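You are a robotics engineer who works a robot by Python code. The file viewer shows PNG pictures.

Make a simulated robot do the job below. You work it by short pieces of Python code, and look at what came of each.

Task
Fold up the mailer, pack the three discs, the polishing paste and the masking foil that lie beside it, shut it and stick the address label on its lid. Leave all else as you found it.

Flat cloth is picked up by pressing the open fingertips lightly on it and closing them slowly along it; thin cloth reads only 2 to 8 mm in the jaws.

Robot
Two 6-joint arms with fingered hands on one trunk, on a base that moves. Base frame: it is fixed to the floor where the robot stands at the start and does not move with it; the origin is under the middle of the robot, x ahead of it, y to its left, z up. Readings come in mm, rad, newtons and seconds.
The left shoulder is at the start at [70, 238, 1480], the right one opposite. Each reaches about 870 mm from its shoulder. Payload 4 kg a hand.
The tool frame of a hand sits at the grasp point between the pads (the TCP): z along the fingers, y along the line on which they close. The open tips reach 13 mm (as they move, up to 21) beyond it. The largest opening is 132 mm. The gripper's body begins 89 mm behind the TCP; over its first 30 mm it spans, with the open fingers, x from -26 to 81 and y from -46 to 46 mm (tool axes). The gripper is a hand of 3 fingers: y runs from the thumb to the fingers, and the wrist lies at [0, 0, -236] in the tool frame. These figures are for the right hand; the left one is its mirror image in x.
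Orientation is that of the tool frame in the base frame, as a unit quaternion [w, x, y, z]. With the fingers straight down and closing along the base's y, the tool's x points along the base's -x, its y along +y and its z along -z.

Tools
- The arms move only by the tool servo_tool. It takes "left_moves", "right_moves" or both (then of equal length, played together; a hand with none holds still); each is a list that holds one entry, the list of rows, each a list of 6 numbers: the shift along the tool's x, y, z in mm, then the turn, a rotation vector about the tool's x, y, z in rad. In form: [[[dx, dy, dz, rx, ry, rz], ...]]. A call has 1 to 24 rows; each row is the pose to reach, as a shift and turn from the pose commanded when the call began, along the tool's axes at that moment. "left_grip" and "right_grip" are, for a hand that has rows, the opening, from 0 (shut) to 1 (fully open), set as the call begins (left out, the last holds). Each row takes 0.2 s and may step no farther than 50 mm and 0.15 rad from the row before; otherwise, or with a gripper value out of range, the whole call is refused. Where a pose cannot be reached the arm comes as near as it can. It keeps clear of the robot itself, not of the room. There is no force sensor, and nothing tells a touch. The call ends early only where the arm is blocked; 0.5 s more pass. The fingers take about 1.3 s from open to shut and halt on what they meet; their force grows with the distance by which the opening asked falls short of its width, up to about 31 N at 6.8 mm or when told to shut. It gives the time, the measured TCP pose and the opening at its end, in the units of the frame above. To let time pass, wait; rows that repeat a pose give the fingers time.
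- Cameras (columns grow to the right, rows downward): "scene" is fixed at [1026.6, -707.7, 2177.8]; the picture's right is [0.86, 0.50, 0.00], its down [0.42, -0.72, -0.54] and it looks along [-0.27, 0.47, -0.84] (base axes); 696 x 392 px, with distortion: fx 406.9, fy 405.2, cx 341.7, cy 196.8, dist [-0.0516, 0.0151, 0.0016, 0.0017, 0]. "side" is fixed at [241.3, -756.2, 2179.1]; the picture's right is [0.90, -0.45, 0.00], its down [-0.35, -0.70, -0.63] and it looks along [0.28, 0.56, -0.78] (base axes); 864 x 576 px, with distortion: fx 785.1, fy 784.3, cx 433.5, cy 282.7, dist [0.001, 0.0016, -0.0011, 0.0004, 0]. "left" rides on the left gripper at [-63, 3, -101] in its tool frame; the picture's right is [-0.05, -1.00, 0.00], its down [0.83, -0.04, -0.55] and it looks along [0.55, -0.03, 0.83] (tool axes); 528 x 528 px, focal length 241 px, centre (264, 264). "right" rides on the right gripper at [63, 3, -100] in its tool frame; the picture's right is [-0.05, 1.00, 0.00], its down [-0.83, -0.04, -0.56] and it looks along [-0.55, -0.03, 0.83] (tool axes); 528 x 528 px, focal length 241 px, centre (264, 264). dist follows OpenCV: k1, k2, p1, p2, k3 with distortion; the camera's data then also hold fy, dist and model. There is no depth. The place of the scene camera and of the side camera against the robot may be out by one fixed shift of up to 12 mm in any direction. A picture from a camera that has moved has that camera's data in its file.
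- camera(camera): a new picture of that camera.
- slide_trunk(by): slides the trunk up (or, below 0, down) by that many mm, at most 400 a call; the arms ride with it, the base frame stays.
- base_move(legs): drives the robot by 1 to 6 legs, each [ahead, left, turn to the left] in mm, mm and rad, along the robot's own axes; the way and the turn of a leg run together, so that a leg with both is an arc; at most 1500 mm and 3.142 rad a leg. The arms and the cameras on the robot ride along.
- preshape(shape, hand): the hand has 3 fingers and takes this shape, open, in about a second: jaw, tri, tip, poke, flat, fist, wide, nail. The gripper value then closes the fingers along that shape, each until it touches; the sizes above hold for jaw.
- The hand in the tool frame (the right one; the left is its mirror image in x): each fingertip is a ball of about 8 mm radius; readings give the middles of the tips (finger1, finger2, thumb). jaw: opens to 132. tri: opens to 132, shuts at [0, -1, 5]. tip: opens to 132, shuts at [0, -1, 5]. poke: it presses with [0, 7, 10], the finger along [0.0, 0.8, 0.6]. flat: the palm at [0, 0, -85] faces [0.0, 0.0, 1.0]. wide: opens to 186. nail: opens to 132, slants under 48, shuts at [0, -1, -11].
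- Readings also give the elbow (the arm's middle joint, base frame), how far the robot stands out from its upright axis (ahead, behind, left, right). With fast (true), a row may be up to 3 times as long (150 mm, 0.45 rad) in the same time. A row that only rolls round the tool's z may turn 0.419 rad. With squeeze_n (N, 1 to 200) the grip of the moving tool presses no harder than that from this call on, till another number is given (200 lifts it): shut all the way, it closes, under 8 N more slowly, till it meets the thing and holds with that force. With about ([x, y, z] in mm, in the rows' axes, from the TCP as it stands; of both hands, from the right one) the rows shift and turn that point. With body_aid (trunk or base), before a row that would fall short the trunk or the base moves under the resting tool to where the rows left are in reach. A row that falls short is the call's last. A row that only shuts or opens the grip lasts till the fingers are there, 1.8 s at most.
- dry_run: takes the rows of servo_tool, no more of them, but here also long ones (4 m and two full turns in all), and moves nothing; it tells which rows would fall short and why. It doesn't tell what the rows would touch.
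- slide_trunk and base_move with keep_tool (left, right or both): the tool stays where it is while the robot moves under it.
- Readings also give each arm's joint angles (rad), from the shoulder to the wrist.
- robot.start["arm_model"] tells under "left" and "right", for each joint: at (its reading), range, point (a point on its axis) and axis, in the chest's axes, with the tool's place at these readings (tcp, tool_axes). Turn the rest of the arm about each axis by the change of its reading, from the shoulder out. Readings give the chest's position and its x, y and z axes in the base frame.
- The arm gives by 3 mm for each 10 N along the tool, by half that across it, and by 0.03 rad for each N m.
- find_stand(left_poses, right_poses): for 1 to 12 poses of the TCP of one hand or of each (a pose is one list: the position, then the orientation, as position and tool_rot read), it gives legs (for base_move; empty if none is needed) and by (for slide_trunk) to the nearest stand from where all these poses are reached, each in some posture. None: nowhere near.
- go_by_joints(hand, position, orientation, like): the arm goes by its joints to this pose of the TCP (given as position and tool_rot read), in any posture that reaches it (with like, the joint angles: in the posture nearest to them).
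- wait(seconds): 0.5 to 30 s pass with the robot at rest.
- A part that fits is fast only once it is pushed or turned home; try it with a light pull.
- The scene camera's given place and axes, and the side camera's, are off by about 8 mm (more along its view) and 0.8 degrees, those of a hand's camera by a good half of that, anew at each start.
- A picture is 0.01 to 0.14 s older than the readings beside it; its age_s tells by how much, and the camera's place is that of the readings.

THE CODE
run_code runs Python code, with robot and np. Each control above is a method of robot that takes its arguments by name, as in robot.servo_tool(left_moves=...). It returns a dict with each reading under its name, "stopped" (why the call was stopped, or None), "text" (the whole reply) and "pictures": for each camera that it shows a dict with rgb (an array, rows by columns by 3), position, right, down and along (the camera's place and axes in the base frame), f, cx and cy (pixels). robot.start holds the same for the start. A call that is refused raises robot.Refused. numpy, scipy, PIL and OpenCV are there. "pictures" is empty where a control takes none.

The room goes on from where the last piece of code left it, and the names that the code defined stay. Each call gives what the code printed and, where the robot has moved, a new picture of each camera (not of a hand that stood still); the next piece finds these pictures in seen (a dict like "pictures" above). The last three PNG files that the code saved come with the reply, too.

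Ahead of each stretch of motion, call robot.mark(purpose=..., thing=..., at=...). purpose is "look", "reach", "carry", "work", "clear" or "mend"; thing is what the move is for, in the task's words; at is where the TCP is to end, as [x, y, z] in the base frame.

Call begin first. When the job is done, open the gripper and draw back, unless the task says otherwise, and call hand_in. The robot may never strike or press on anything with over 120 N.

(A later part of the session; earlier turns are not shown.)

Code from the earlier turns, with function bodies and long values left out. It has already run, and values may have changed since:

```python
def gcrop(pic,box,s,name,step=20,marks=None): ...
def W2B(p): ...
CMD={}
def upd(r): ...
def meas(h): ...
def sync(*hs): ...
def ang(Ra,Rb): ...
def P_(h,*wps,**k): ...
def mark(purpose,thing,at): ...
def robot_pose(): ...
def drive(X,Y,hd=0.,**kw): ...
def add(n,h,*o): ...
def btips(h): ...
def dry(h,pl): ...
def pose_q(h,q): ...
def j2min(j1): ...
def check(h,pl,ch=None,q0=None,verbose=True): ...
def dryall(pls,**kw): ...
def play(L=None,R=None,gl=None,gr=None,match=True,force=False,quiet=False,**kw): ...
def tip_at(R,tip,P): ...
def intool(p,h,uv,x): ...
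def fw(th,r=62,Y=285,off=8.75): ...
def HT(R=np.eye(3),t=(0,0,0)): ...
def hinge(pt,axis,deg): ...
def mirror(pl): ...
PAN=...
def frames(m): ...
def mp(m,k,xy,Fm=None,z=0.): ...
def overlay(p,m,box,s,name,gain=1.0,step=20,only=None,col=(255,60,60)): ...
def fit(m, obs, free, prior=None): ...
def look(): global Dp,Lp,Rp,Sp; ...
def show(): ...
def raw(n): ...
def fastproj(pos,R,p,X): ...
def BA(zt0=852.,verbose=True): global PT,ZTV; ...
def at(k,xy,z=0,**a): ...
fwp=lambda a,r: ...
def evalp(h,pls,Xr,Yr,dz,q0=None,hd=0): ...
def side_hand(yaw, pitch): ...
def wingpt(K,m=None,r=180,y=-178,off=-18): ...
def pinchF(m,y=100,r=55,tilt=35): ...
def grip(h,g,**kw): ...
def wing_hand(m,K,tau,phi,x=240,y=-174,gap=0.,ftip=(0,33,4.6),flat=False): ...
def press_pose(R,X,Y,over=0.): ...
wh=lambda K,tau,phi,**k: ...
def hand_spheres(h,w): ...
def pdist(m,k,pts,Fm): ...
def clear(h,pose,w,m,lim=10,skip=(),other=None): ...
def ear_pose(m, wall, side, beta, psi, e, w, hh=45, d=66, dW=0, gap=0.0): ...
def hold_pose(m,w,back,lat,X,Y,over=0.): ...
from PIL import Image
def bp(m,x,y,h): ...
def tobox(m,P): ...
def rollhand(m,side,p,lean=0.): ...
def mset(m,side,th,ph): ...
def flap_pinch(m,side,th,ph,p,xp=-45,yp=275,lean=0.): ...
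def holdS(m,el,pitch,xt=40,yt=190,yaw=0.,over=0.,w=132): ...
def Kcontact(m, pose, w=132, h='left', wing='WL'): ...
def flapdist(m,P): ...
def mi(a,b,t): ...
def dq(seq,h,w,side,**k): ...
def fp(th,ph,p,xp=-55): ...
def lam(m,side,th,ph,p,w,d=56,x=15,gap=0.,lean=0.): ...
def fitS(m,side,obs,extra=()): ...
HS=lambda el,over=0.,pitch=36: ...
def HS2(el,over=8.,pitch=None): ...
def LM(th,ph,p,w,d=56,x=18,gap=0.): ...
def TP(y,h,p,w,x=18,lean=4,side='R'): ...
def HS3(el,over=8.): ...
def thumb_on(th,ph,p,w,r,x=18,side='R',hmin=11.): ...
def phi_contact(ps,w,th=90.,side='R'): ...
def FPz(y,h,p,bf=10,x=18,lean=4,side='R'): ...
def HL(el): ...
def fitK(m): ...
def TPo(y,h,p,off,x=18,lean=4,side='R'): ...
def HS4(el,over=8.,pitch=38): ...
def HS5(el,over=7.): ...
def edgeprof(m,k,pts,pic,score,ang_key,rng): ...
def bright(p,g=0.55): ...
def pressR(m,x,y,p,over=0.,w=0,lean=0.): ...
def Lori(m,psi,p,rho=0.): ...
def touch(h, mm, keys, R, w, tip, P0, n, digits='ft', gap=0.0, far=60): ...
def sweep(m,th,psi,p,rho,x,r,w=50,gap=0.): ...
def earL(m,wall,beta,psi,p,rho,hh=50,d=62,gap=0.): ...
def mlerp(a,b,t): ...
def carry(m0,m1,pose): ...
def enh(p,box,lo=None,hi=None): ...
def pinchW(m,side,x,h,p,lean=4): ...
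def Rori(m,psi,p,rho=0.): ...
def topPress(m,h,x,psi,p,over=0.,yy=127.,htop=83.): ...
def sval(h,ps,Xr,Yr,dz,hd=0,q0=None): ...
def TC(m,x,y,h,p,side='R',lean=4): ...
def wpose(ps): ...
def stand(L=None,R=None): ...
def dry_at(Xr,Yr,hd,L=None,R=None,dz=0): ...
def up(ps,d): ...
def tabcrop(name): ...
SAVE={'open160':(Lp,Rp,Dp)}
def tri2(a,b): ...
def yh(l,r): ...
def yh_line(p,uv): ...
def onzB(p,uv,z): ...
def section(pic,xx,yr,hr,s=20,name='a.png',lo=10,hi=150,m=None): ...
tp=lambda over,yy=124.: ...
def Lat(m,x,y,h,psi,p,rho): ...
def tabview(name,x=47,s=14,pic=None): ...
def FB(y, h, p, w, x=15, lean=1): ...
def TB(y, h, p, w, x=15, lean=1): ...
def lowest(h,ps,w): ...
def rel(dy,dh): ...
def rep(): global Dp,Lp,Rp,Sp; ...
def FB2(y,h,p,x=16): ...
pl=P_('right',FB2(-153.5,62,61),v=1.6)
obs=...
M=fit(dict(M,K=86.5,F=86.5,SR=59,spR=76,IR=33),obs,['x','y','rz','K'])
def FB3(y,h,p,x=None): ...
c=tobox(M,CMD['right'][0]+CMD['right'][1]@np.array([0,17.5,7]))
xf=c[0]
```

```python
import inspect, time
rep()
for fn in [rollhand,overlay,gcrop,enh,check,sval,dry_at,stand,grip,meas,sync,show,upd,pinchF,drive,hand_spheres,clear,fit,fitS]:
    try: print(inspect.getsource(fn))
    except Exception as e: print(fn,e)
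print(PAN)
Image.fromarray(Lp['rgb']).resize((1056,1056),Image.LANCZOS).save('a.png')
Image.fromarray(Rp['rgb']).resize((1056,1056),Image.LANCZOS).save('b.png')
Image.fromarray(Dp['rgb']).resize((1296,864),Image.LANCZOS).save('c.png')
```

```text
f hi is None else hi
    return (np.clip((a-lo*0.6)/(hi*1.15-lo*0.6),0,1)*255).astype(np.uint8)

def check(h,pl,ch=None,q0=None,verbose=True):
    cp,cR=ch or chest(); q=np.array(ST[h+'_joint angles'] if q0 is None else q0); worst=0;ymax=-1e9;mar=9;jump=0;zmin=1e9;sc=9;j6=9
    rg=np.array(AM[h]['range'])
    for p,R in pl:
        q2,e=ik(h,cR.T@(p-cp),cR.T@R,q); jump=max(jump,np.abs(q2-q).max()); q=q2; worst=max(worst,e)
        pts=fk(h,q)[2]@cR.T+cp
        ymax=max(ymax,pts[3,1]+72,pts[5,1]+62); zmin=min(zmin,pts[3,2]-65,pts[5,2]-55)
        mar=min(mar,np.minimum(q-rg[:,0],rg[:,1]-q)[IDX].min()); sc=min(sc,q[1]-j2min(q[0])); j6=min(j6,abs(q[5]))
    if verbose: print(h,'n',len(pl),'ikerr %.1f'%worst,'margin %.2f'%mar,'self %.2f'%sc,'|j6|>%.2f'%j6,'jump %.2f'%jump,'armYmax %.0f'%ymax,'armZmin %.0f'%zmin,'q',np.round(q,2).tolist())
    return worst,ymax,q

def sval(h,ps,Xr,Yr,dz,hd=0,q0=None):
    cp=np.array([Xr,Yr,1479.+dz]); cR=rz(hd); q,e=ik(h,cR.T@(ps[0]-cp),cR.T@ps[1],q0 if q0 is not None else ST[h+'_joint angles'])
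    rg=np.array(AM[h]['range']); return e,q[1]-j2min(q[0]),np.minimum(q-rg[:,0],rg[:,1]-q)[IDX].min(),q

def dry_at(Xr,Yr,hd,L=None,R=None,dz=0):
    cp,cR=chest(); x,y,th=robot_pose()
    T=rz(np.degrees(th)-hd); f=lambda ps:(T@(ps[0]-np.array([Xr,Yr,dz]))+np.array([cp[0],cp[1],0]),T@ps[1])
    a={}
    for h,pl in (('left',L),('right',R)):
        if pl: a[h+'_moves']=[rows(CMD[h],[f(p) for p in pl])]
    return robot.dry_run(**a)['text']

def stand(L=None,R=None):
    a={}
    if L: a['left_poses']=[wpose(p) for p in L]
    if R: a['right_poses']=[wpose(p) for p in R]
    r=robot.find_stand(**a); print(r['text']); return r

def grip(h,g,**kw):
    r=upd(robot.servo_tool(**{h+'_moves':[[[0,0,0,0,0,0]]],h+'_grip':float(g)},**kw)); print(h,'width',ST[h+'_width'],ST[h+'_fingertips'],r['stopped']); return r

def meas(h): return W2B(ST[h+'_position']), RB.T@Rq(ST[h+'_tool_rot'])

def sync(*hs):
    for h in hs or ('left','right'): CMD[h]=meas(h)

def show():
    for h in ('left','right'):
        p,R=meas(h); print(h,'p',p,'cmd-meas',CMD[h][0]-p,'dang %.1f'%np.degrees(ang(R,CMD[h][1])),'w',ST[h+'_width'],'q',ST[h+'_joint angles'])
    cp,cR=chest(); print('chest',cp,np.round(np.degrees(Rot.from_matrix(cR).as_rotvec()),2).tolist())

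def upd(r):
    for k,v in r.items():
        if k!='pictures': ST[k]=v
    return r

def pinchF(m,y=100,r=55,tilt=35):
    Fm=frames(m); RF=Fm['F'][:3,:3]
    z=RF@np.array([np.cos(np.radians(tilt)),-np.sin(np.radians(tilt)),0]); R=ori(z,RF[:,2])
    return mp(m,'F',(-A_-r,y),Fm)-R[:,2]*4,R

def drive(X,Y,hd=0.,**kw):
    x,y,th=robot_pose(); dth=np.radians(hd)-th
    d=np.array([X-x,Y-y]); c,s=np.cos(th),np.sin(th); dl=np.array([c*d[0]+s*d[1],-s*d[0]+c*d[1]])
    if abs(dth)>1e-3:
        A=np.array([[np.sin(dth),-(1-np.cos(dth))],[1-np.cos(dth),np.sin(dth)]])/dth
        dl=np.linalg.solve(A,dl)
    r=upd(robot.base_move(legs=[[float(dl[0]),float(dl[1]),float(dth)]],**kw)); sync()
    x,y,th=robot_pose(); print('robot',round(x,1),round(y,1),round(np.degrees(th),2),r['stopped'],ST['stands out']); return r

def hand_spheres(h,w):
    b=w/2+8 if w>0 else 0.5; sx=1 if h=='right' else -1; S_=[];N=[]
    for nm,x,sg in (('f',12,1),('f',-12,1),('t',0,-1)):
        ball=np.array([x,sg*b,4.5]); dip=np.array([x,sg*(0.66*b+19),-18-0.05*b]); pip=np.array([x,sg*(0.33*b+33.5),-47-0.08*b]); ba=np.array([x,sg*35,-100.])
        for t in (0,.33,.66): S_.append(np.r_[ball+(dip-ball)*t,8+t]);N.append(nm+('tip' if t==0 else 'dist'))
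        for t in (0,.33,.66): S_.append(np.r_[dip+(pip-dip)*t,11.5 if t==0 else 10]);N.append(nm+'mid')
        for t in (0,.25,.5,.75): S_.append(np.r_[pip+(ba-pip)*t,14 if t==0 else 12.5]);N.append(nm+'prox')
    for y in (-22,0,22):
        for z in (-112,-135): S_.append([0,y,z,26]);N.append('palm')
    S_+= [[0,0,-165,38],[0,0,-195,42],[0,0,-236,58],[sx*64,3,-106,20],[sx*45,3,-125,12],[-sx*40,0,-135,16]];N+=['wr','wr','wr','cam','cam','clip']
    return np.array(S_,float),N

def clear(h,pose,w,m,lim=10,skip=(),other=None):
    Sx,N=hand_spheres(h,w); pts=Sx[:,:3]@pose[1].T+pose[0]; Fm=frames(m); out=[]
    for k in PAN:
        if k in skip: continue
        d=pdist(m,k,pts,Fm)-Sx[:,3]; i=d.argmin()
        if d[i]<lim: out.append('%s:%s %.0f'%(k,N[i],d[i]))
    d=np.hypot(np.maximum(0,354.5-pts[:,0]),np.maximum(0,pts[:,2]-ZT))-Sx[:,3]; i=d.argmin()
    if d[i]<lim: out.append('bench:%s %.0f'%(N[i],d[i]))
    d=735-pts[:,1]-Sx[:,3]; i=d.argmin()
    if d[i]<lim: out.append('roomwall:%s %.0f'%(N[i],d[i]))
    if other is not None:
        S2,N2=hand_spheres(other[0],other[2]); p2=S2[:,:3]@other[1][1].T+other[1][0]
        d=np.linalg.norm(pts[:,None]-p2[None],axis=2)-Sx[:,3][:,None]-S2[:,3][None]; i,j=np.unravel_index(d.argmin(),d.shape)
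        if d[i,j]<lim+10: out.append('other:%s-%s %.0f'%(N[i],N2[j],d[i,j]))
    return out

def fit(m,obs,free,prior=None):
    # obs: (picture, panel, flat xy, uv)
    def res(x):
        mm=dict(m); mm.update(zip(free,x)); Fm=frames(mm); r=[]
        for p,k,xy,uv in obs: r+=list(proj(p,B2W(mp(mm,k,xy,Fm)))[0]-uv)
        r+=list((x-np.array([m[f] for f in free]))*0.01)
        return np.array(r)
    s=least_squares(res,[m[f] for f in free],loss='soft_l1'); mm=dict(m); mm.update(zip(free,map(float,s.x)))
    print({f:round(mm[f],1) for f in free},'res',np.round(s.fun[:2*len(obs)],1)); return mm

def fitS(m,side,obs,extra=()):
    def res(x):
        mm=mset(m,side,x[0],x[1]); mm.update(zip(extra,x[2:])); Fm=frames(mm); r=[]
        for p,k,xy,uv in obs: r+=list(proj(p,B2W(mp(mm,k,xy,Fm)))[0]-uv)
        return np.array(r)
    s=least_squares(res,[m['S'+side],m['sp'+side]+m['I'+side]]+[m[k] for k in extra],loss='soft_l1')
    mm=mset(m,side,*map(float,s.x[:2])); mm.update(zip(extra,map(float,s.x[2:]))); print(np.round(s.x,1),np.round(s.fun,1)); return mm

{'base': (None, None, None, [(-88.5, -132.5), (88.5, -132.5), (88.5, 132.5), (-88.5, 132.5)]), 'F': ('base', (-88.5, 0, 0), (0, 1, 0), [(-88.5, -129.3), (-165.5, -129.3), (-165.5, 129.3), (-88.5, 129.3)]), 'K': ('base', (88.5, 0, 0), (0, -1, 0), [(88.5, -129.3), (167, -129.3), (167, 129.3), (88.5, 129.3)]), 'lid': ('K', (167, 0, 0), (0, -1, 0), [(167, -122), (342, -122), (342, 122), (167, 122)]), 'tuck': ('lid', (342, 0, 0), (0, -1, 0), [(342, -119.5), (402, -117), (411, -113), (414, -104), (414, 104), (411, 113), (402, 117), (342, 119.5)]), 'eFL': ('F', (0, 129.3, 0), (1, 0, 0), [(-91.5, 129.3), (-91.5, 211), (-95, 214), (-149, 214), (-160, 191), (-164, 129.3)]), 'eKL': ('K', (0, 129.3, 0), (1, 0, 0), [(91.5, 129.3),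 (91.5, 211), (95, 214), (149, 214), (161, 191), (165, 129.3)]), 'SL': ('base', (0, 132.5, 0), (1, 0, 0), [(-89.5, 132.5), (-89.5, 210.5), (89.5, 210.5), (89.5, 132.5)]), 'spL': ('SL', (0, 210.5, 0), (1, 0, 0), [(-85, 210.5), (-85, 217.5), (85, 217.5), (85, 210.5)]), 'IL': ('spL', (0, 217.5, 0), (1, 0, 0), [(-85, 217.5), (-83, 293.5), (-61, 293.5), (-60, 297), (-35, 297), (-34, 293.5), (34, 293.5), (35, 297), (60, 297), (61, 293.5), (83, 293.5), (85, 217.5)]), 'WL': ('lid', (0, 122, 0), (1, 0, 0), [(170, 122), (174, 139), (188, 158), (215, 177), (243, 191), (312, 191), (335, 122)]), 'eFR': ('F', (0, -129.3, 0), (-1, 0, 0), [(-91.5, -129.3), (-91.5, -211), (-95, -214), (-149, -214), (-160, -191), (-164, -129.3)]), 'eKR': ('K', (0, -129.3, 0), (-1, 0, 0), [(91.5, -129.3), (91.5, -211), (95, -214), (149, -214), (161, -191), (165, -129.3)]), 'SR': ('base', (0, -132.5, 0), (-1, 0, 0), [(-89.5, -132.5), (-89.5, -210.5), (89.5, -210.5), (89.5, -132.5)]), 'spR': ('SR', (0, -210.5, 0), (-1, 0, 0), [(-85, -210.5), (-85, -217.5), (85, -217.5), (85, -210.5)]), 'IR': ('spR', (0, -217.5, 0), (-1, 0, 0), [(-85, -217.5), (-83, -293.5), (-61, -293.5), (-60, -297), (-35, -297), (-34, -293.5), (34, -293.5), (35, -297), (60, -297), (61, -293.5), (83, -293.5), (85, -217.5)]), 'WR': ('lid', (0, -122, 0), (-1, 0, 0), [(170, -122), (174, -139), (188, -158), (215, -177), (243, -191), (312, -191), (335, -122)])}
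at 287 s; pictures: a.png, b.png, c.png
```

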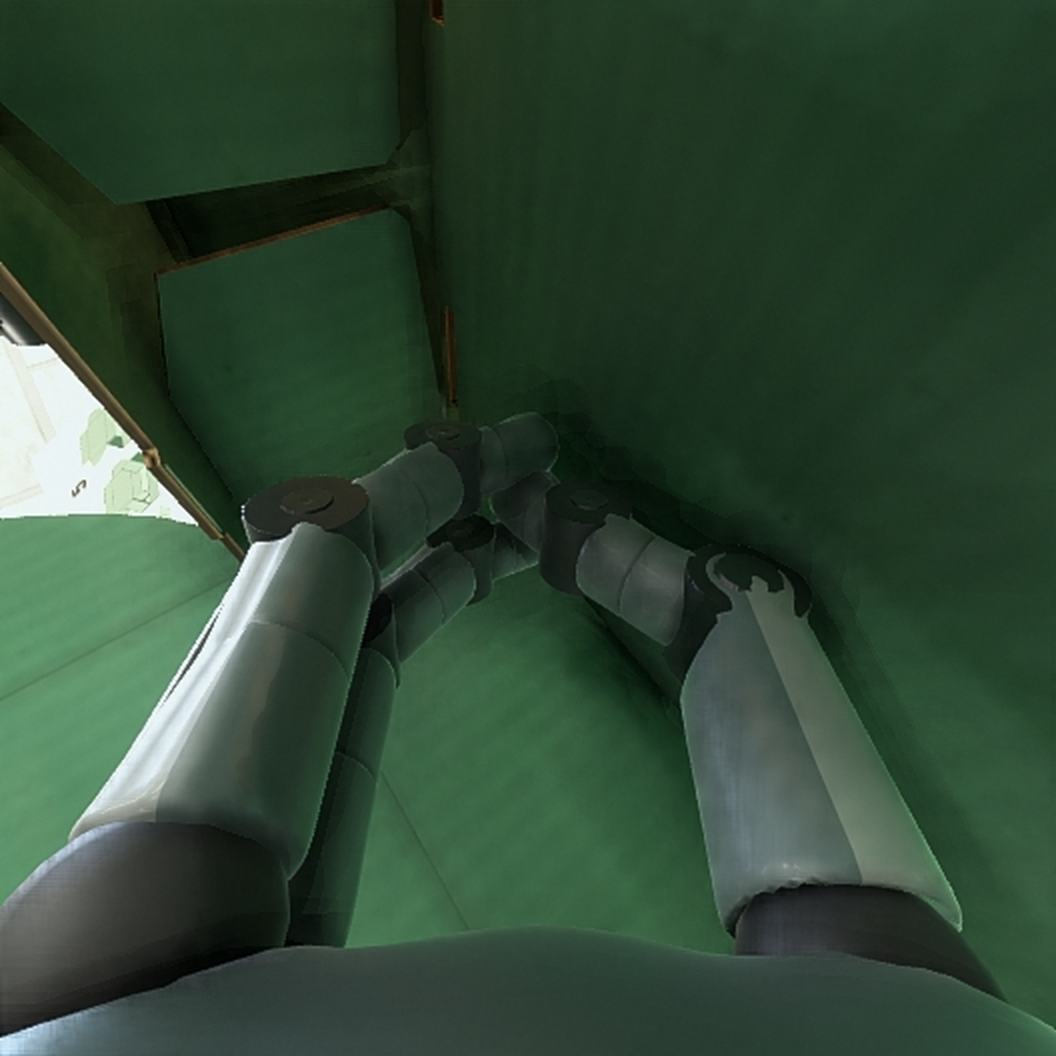

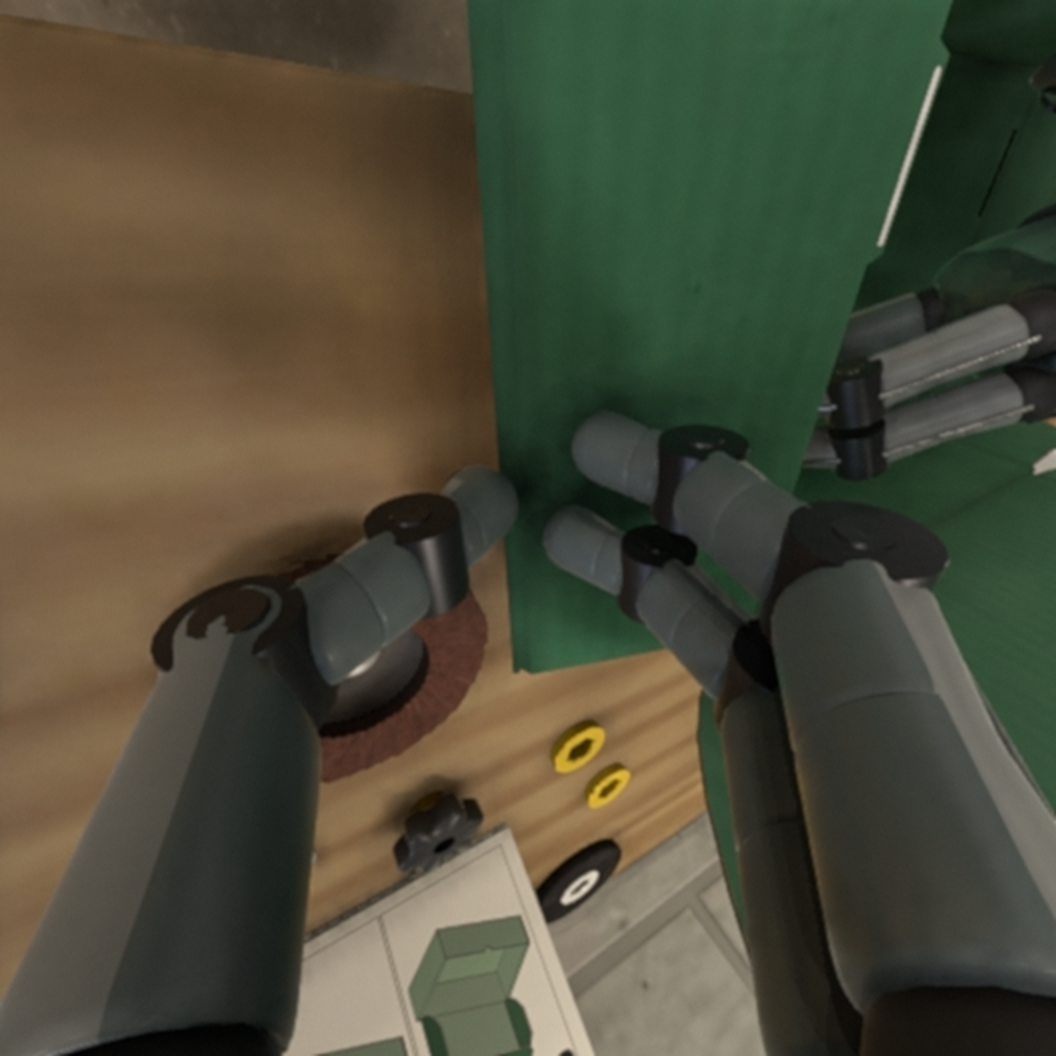

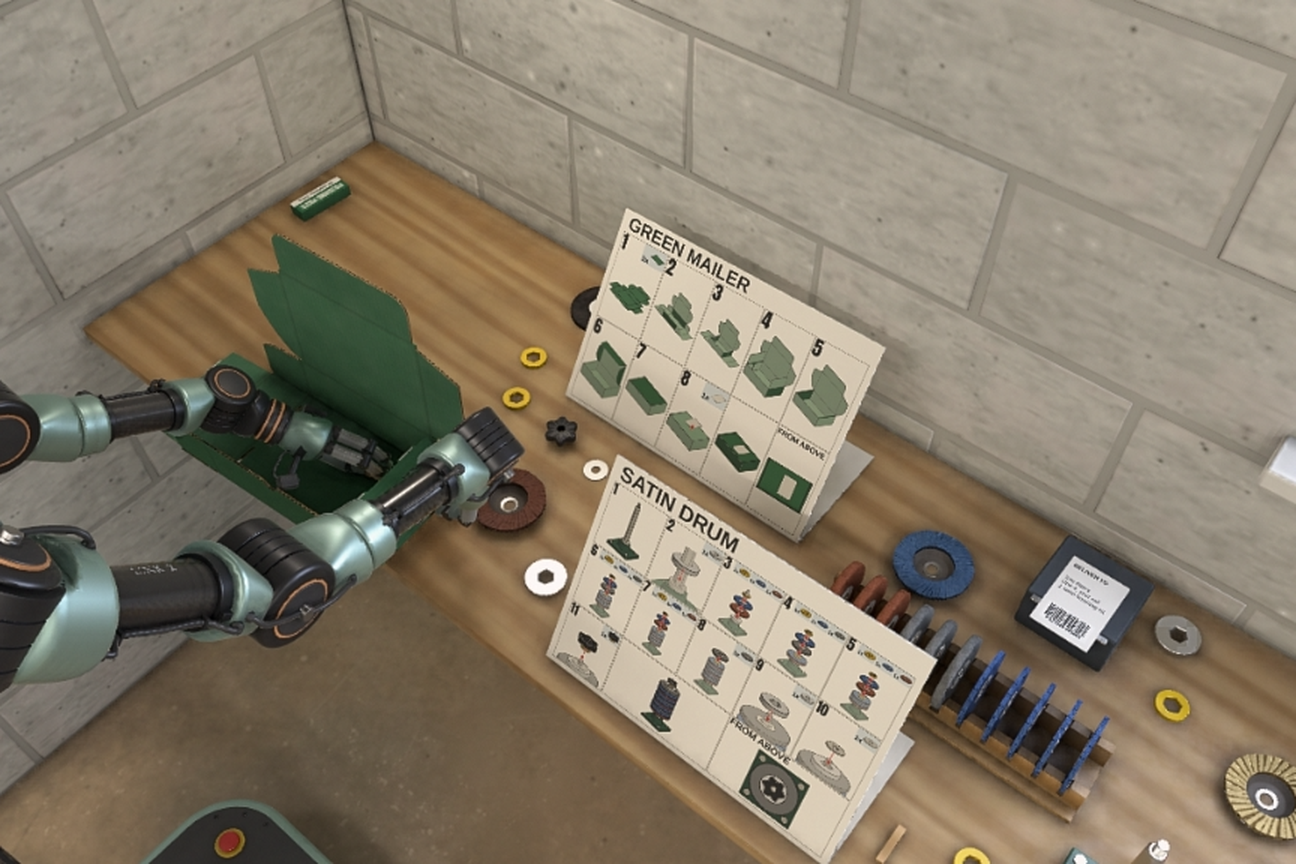

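```python
show()
pl=P_('right',FB3(-154,71.5,57),FB3(-145.2,74.5,53),v=6,w=0.03)
L=P_('left',(CMD['left'][0]+np.array([0,0,-5.]),None),v=2.5)
for ps in pl[1::2]+[pl[-1]]: print(clear('right',ps,6,mset(M,'R',70,105),lim=6,skip=('SR','spR','IR'),other=('left',CMD['left'],0)))
check('right',pl); check('left',L)
print(dryall({'right':pl}))
```

```text
left p [450.7 137.8 867.9] cmd-meas [ 0.1  2.  -2.8] dang 0.6 w 0.0 q [0.382, -0.038, 0.0, 0.644, 1.171, -0.771, -2.032]
right p [439.7   6.2 928.9] cmd-meas [ -4.1   8.1 -14.9] dang 1.3 w 6.9 q [0.606, -0.079, 0.0, 0.735, 0.473, -1.37, -1.723]
chest [-130.9   78.  1479.6] [0.1, -0.06, 0.25]
[]
[]
[]
[]
right n 6 ikerr 0.0 margin 0.31 self 0.16 |j6|>1.28 jump 0.13 armYmax -42 armZmin 1056 q [0.7, -0.07, 0.0, 0.49, 0.62, -1.28, -1.84]
left n 2 ikerr 0.0 margin 0.37 self 0.15 |j6|>0.74 jump 0.14 armYmax 379 armZmin 941 q [0.46, -0.03, 0.0, 0.46, 1.29, -0.74, -2.17]
every row is in reach
right fingertips at the last pose, as now bent (base frame): [[369.0, 204.0, 926.0], [390.0, 216.0, 926.0], [389.0, 193.0, 913.0]]
at 289 s; pictures: scene, right, side
```

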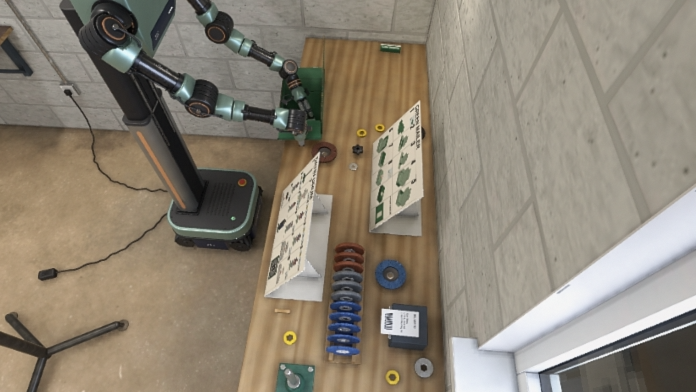

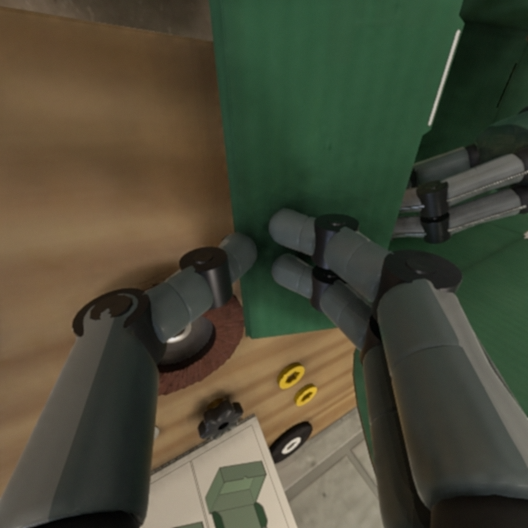

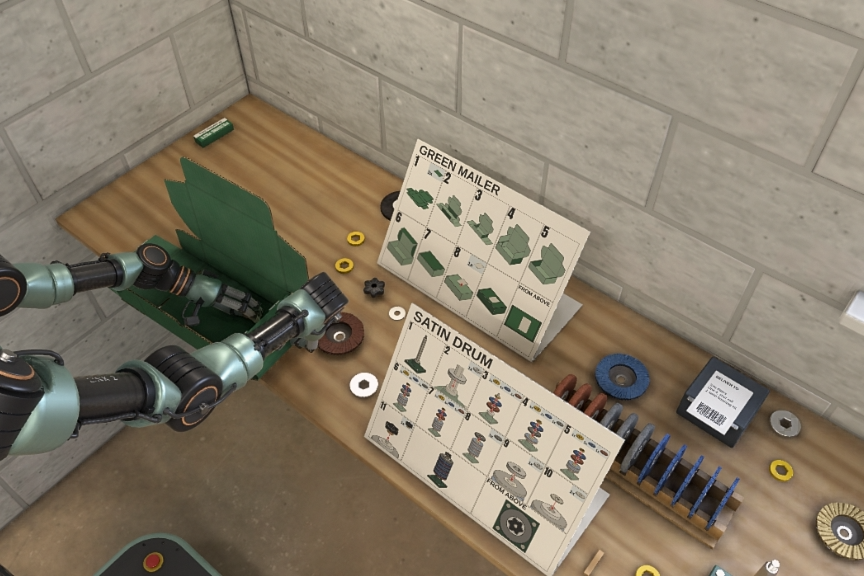

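```python
mark('mend','mailer',pl[-1][0])
play(L=L,R=pl,match=False)
rep()
section(Rp,85,(-175,-125),(55,100),s=18,name='a.png')
Image.fromarray(bright(Lp['rgb']) if False else enh(Lp,(0,0,528,528),5,90)).resize((1056,1056),Image.LANCZOS).save('b.png') if False else None
```

```text
left p [453.9 140.7 866.1] cmd-meas [-3.  -0.8 -6. ] dang 2.0 w 0.0 q [0.393, -0.04, 0.0, 0.635, 1.138, -0.754, -2.007]
right p [435.8  18.4 929.1] cmd-meas [-1.2  8.3 -6.6] dang 0.9 w 6.2 q [0.639, -0.061, 0.0, 0.63, 0.604, -1.342, -1.803]
chest [-131.8   77.  1478.9] [0.09, -0.14, 0.24]
[[-4.9, -158.5, 78.3], [19.8, -159.0, 79.7], [7.3, -177.0, 69.0]] [[12.2, 12.0, 5.9], [-12.6, 12.3, 5.0], [0.0, -8.5, 2.7]] 6.2
at 291 s; pictures: scene, right, side, a.png
```

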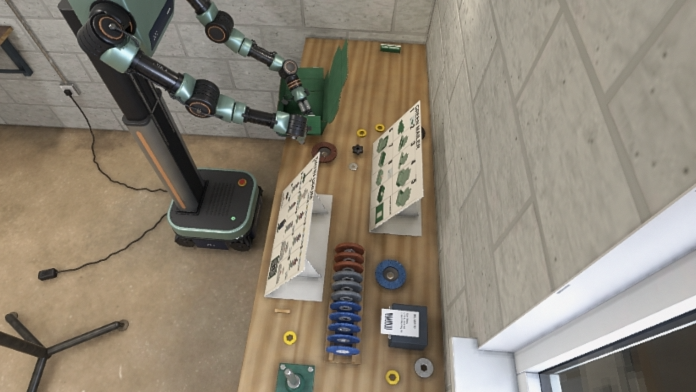

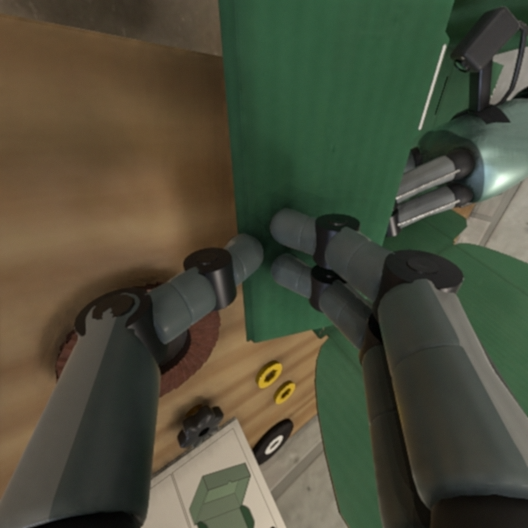

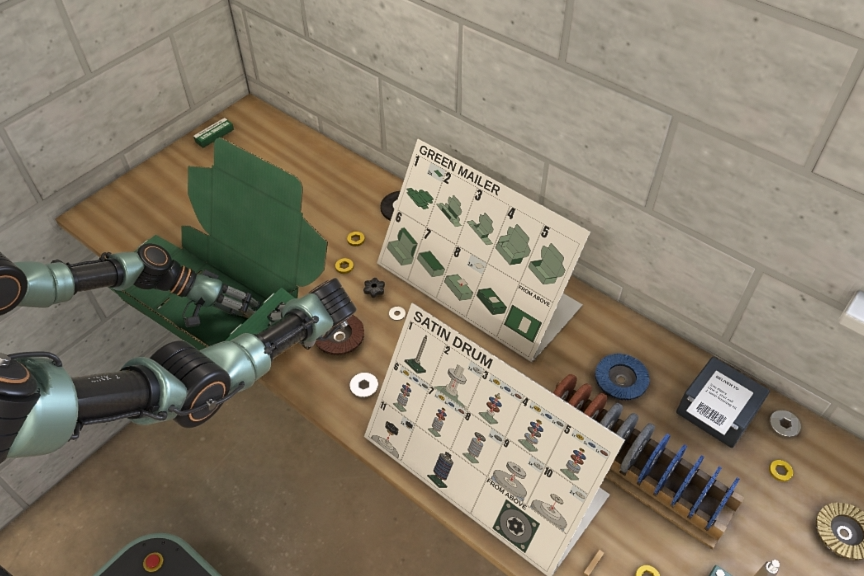

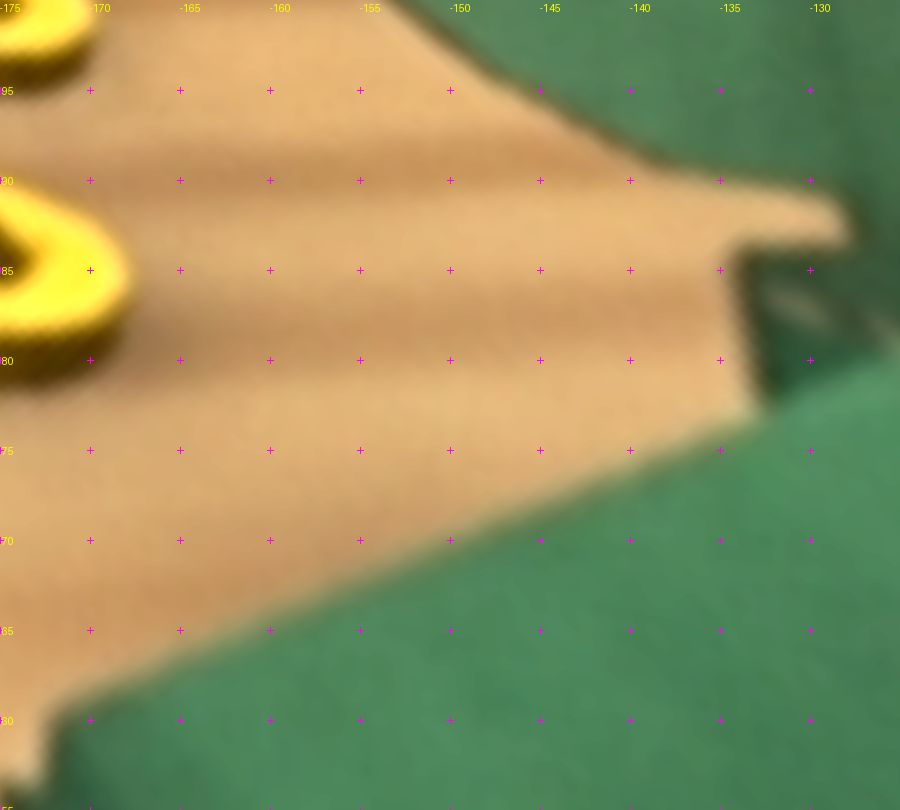

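```python
overlay(Lp,M,(0,0,528,528),2,'a.png',gain=1.6,step=40)
overlay(Dp,M,(100,120,380,400),4,'b.png',gain=1.3)
overlay(Sp,M,(260,30,370,170),7,'c.png',gain=1.3,step=10)
```

```text
at 291 s; pictures: a.png, b.png, c.png
```

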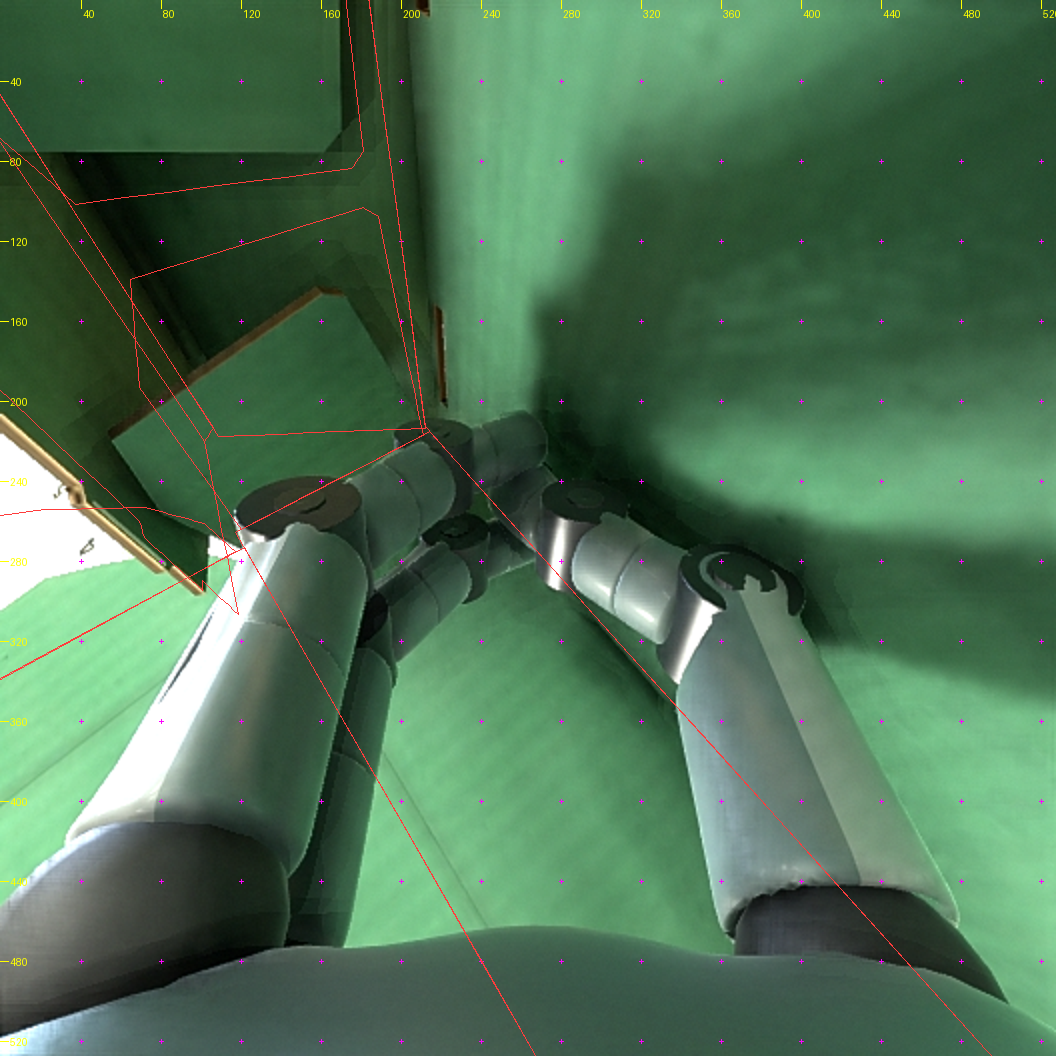

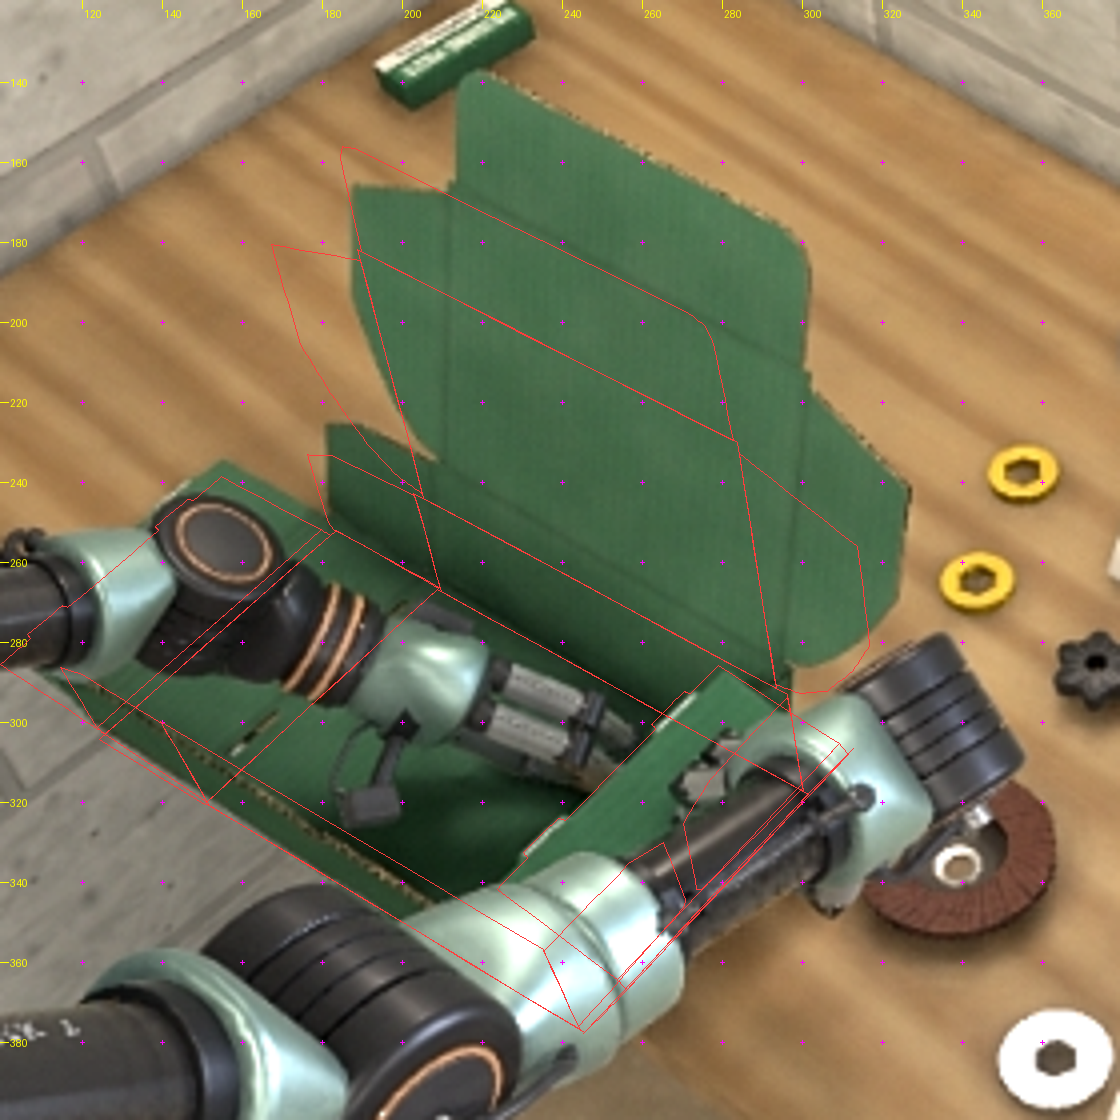

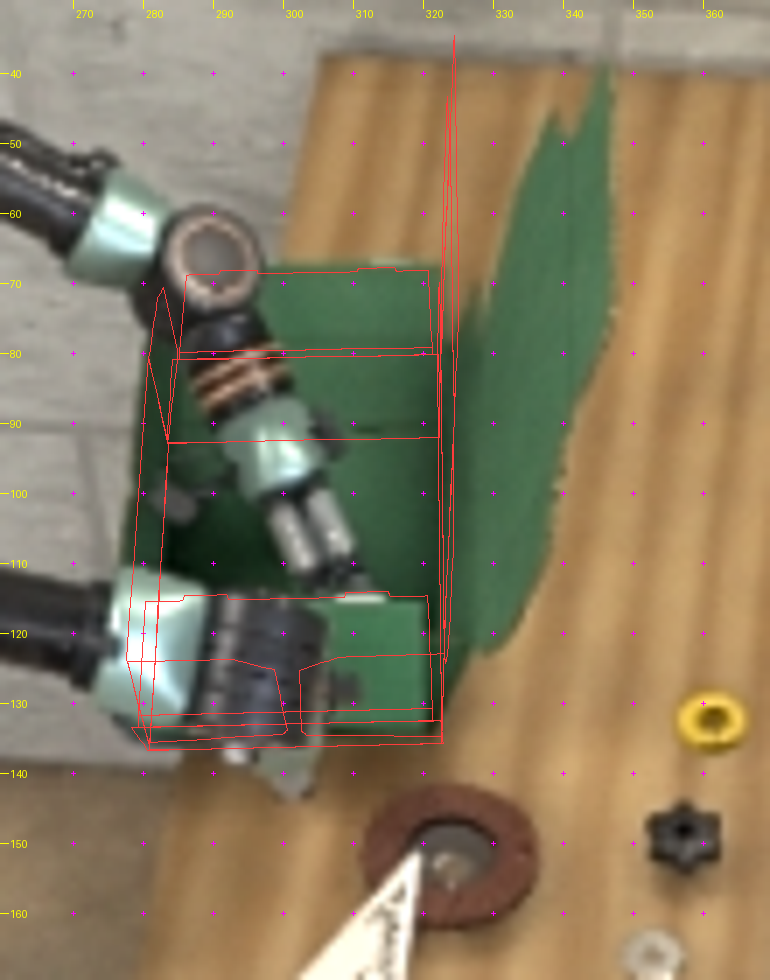

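```python
gcrop(enh(Lp,(0,120,260,320),5,110),(0,120,260,320),5,'a.png',step=20)
gcrop(enh(Rp,(200,0,528,380),5,150),(200,0,528,380),3.2,'b.png',step=20)
gcrop(enh(Dp,(200,260,320,360),5,170),(200,260,320,360),10,'c.png',step=10)
```

```text
at 291 s; pictures: a.png, b.png, c.png
```

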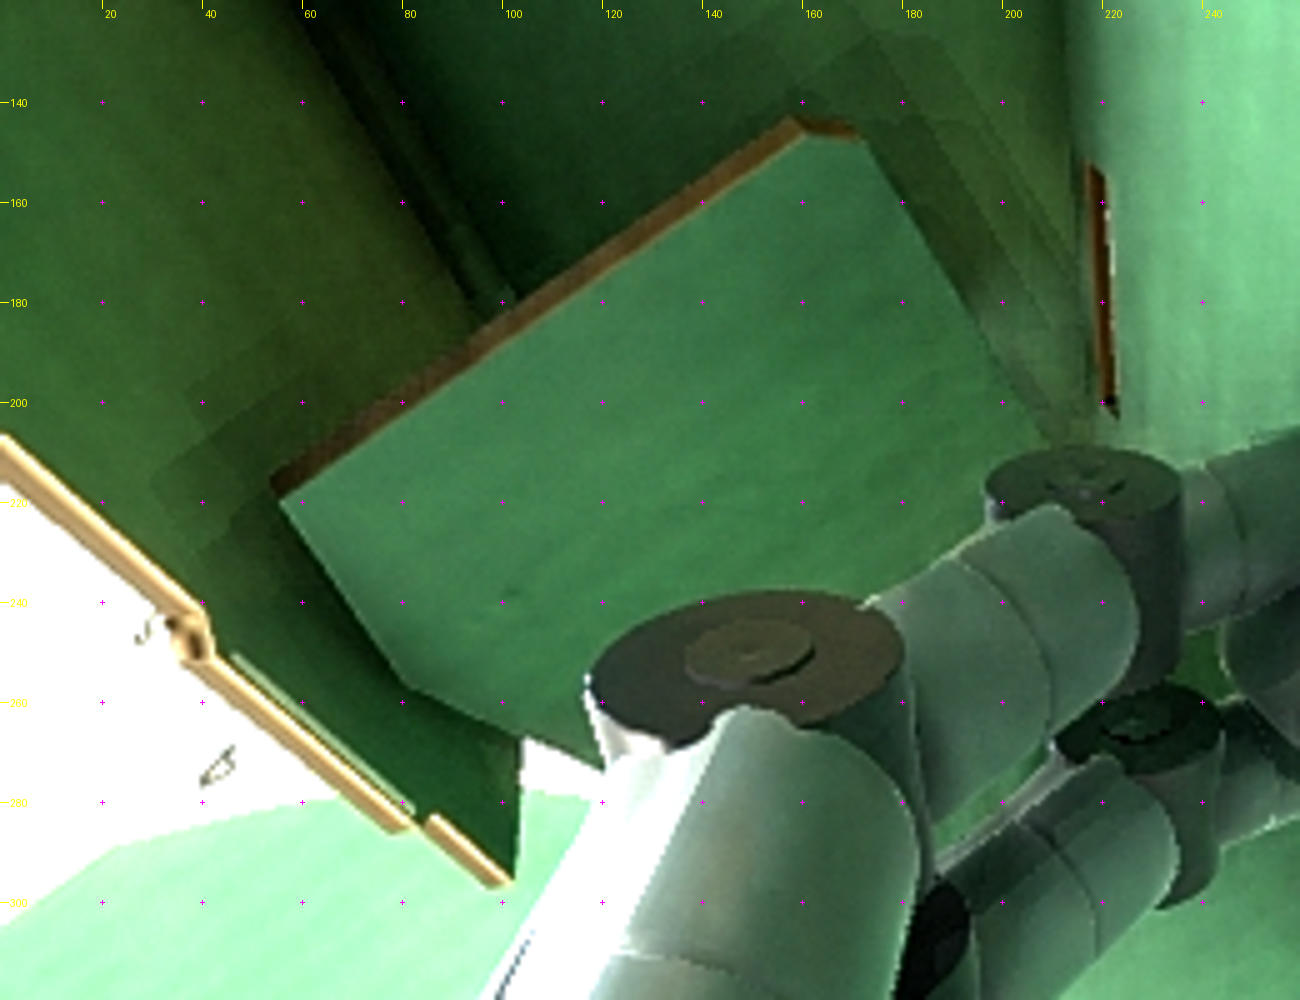

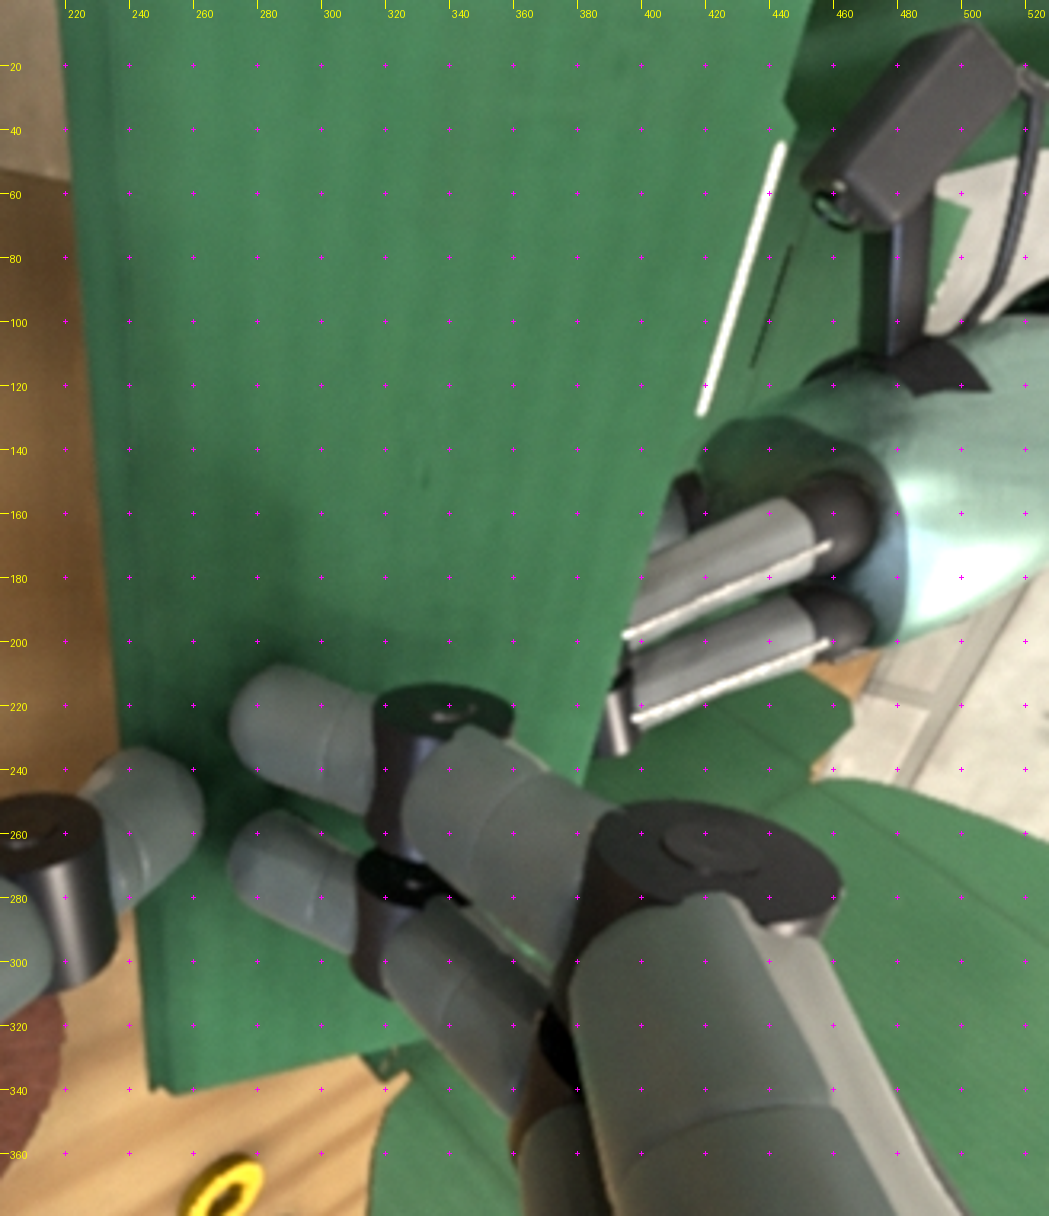

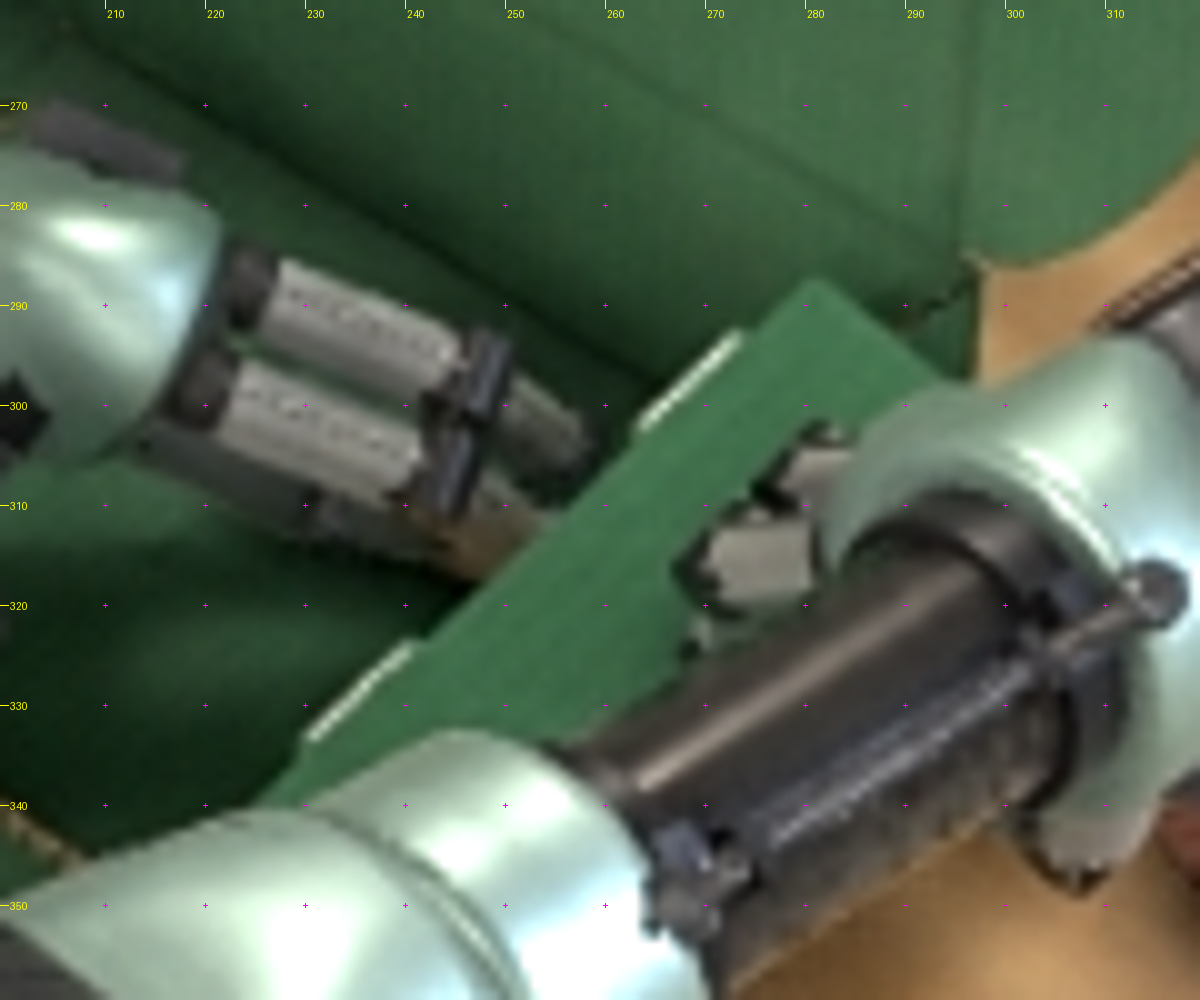

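```python
obs=[(Lp,'base',(33.5,-126.5),(218.5,152)),(Lp,'base',(61.5,-126.5),(221.5,202)),
(Lp,'eKR',(149,-214),(55,217.5)),(Lp,'eKR',(161,-191),(80,256)),(Lp,'eKR',(95,-214),(159,144.5)),(Lp,'eKR',(91.5,-211),(171,146.5)),
(Lp,'eFR',(-95,-214),(162,75.5)),(Lp,'eFR',(-91.5,-211),(169,68)),
(Lp,'IR',(34,-293.5),(38,243)),(Lp,'IR',(60,-297),(78,285)),(Lp,'IR',(61,-293.5),(86,283.5)),(Lp,'IR',(83,-293.5),(100,296)),
(Rp,'IR',(85,-217.5),(254,341)),(Rp,'SR',(89.5,-210.5),(247,340)),(Rp,'IR',(-61,-293.5),(444.5,31)),(Rp,'IR',(-60,-297),(448.5,39)),
(Dp,'IR',(83,-293.5),(280.7,287)),(Dp,'K',(167,-129.3),(297.5,286)),(Dp,'lid',(342,122),(211.5,166.5)),(Dp,'lid',(342,-122),(301,214)),(Dp,'IL',(83,293.5),(155.3,234.5))]
M2=fit(dict(M,K=72,F=82),obs,['x','y','rz','K','F','SR','spR','IR','eKR','eFR'])
print(np.round([tobox(M2,t) for t in btips('right')],1).tolist())
print(np.round([tobox(M2,t) for t in btips('left')],1).tolist())
for k,xy in (('SR',(0,-210.5)),('IR',(0,-217.5)),('IR',(0,-293.5)),('eKR',(161,-191)),('eKR',(149,-214)),('eFR',(-160,-191))): print(k,xy,np.round(tobox(M2,mp(M2,k,xy)),1))
overlay(Lp,M2,(0,0,528,528),2,'a.png',gain=1.6,step=40)
overlay(Rp,M2,(0,0,528,528),2,'b.png',gain=1.3,step=40)
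```

```text
{'x': 404.3, 'y': 201.1, 'rz': 4.3, 'K': 70.6, 'F': 77.5, 'SR': 48.2, 'spR': 69.5, 'IR': 40.1, 'eKR': 99.5, 'eFR': 93.6} res [  0.4  -0.3  -0.5 -11.8  -3.3   6.1  -6.1   0.4   3.   -0.9   0.8  -2.9  -0.7   0.6   0.8  -0.8   0.4   4.2  -3.2  -0.4  -9.4  -4.3  -1.9   1.3   3.7  -5.5
   1.7  -3.6  -5.6  13.2  -3.2   8.9  -1.6   1.1   0.    2.2   2.   -1.2   2.4  -0.2  -0.9   0.4]
[[5.0, -171.7, 78.3], [29.7, -171.3, 79.7], [17.9, -189.8, 69.0]]
[[35.8, -74.1, 9.8], [57.1, -61.6, 14.7], [46.2, -66.0, 13.5]]
SR (0, -210.5) [  -0.  -184.4   58.2]
IR (0, -217.5) [  -0.  -181.2   64.4]
IR (0, -293.5) [  -0.  -110.8   93.1]
eKR (161, -191) [  55.1 -119.1   88.6]
eKR (149, -214) [  29.8 -115.3   84.8]
eFR (-160, -191) [ -43.9 -125.5   83.2]
at 291 s; pictures: a.png, b.png
```

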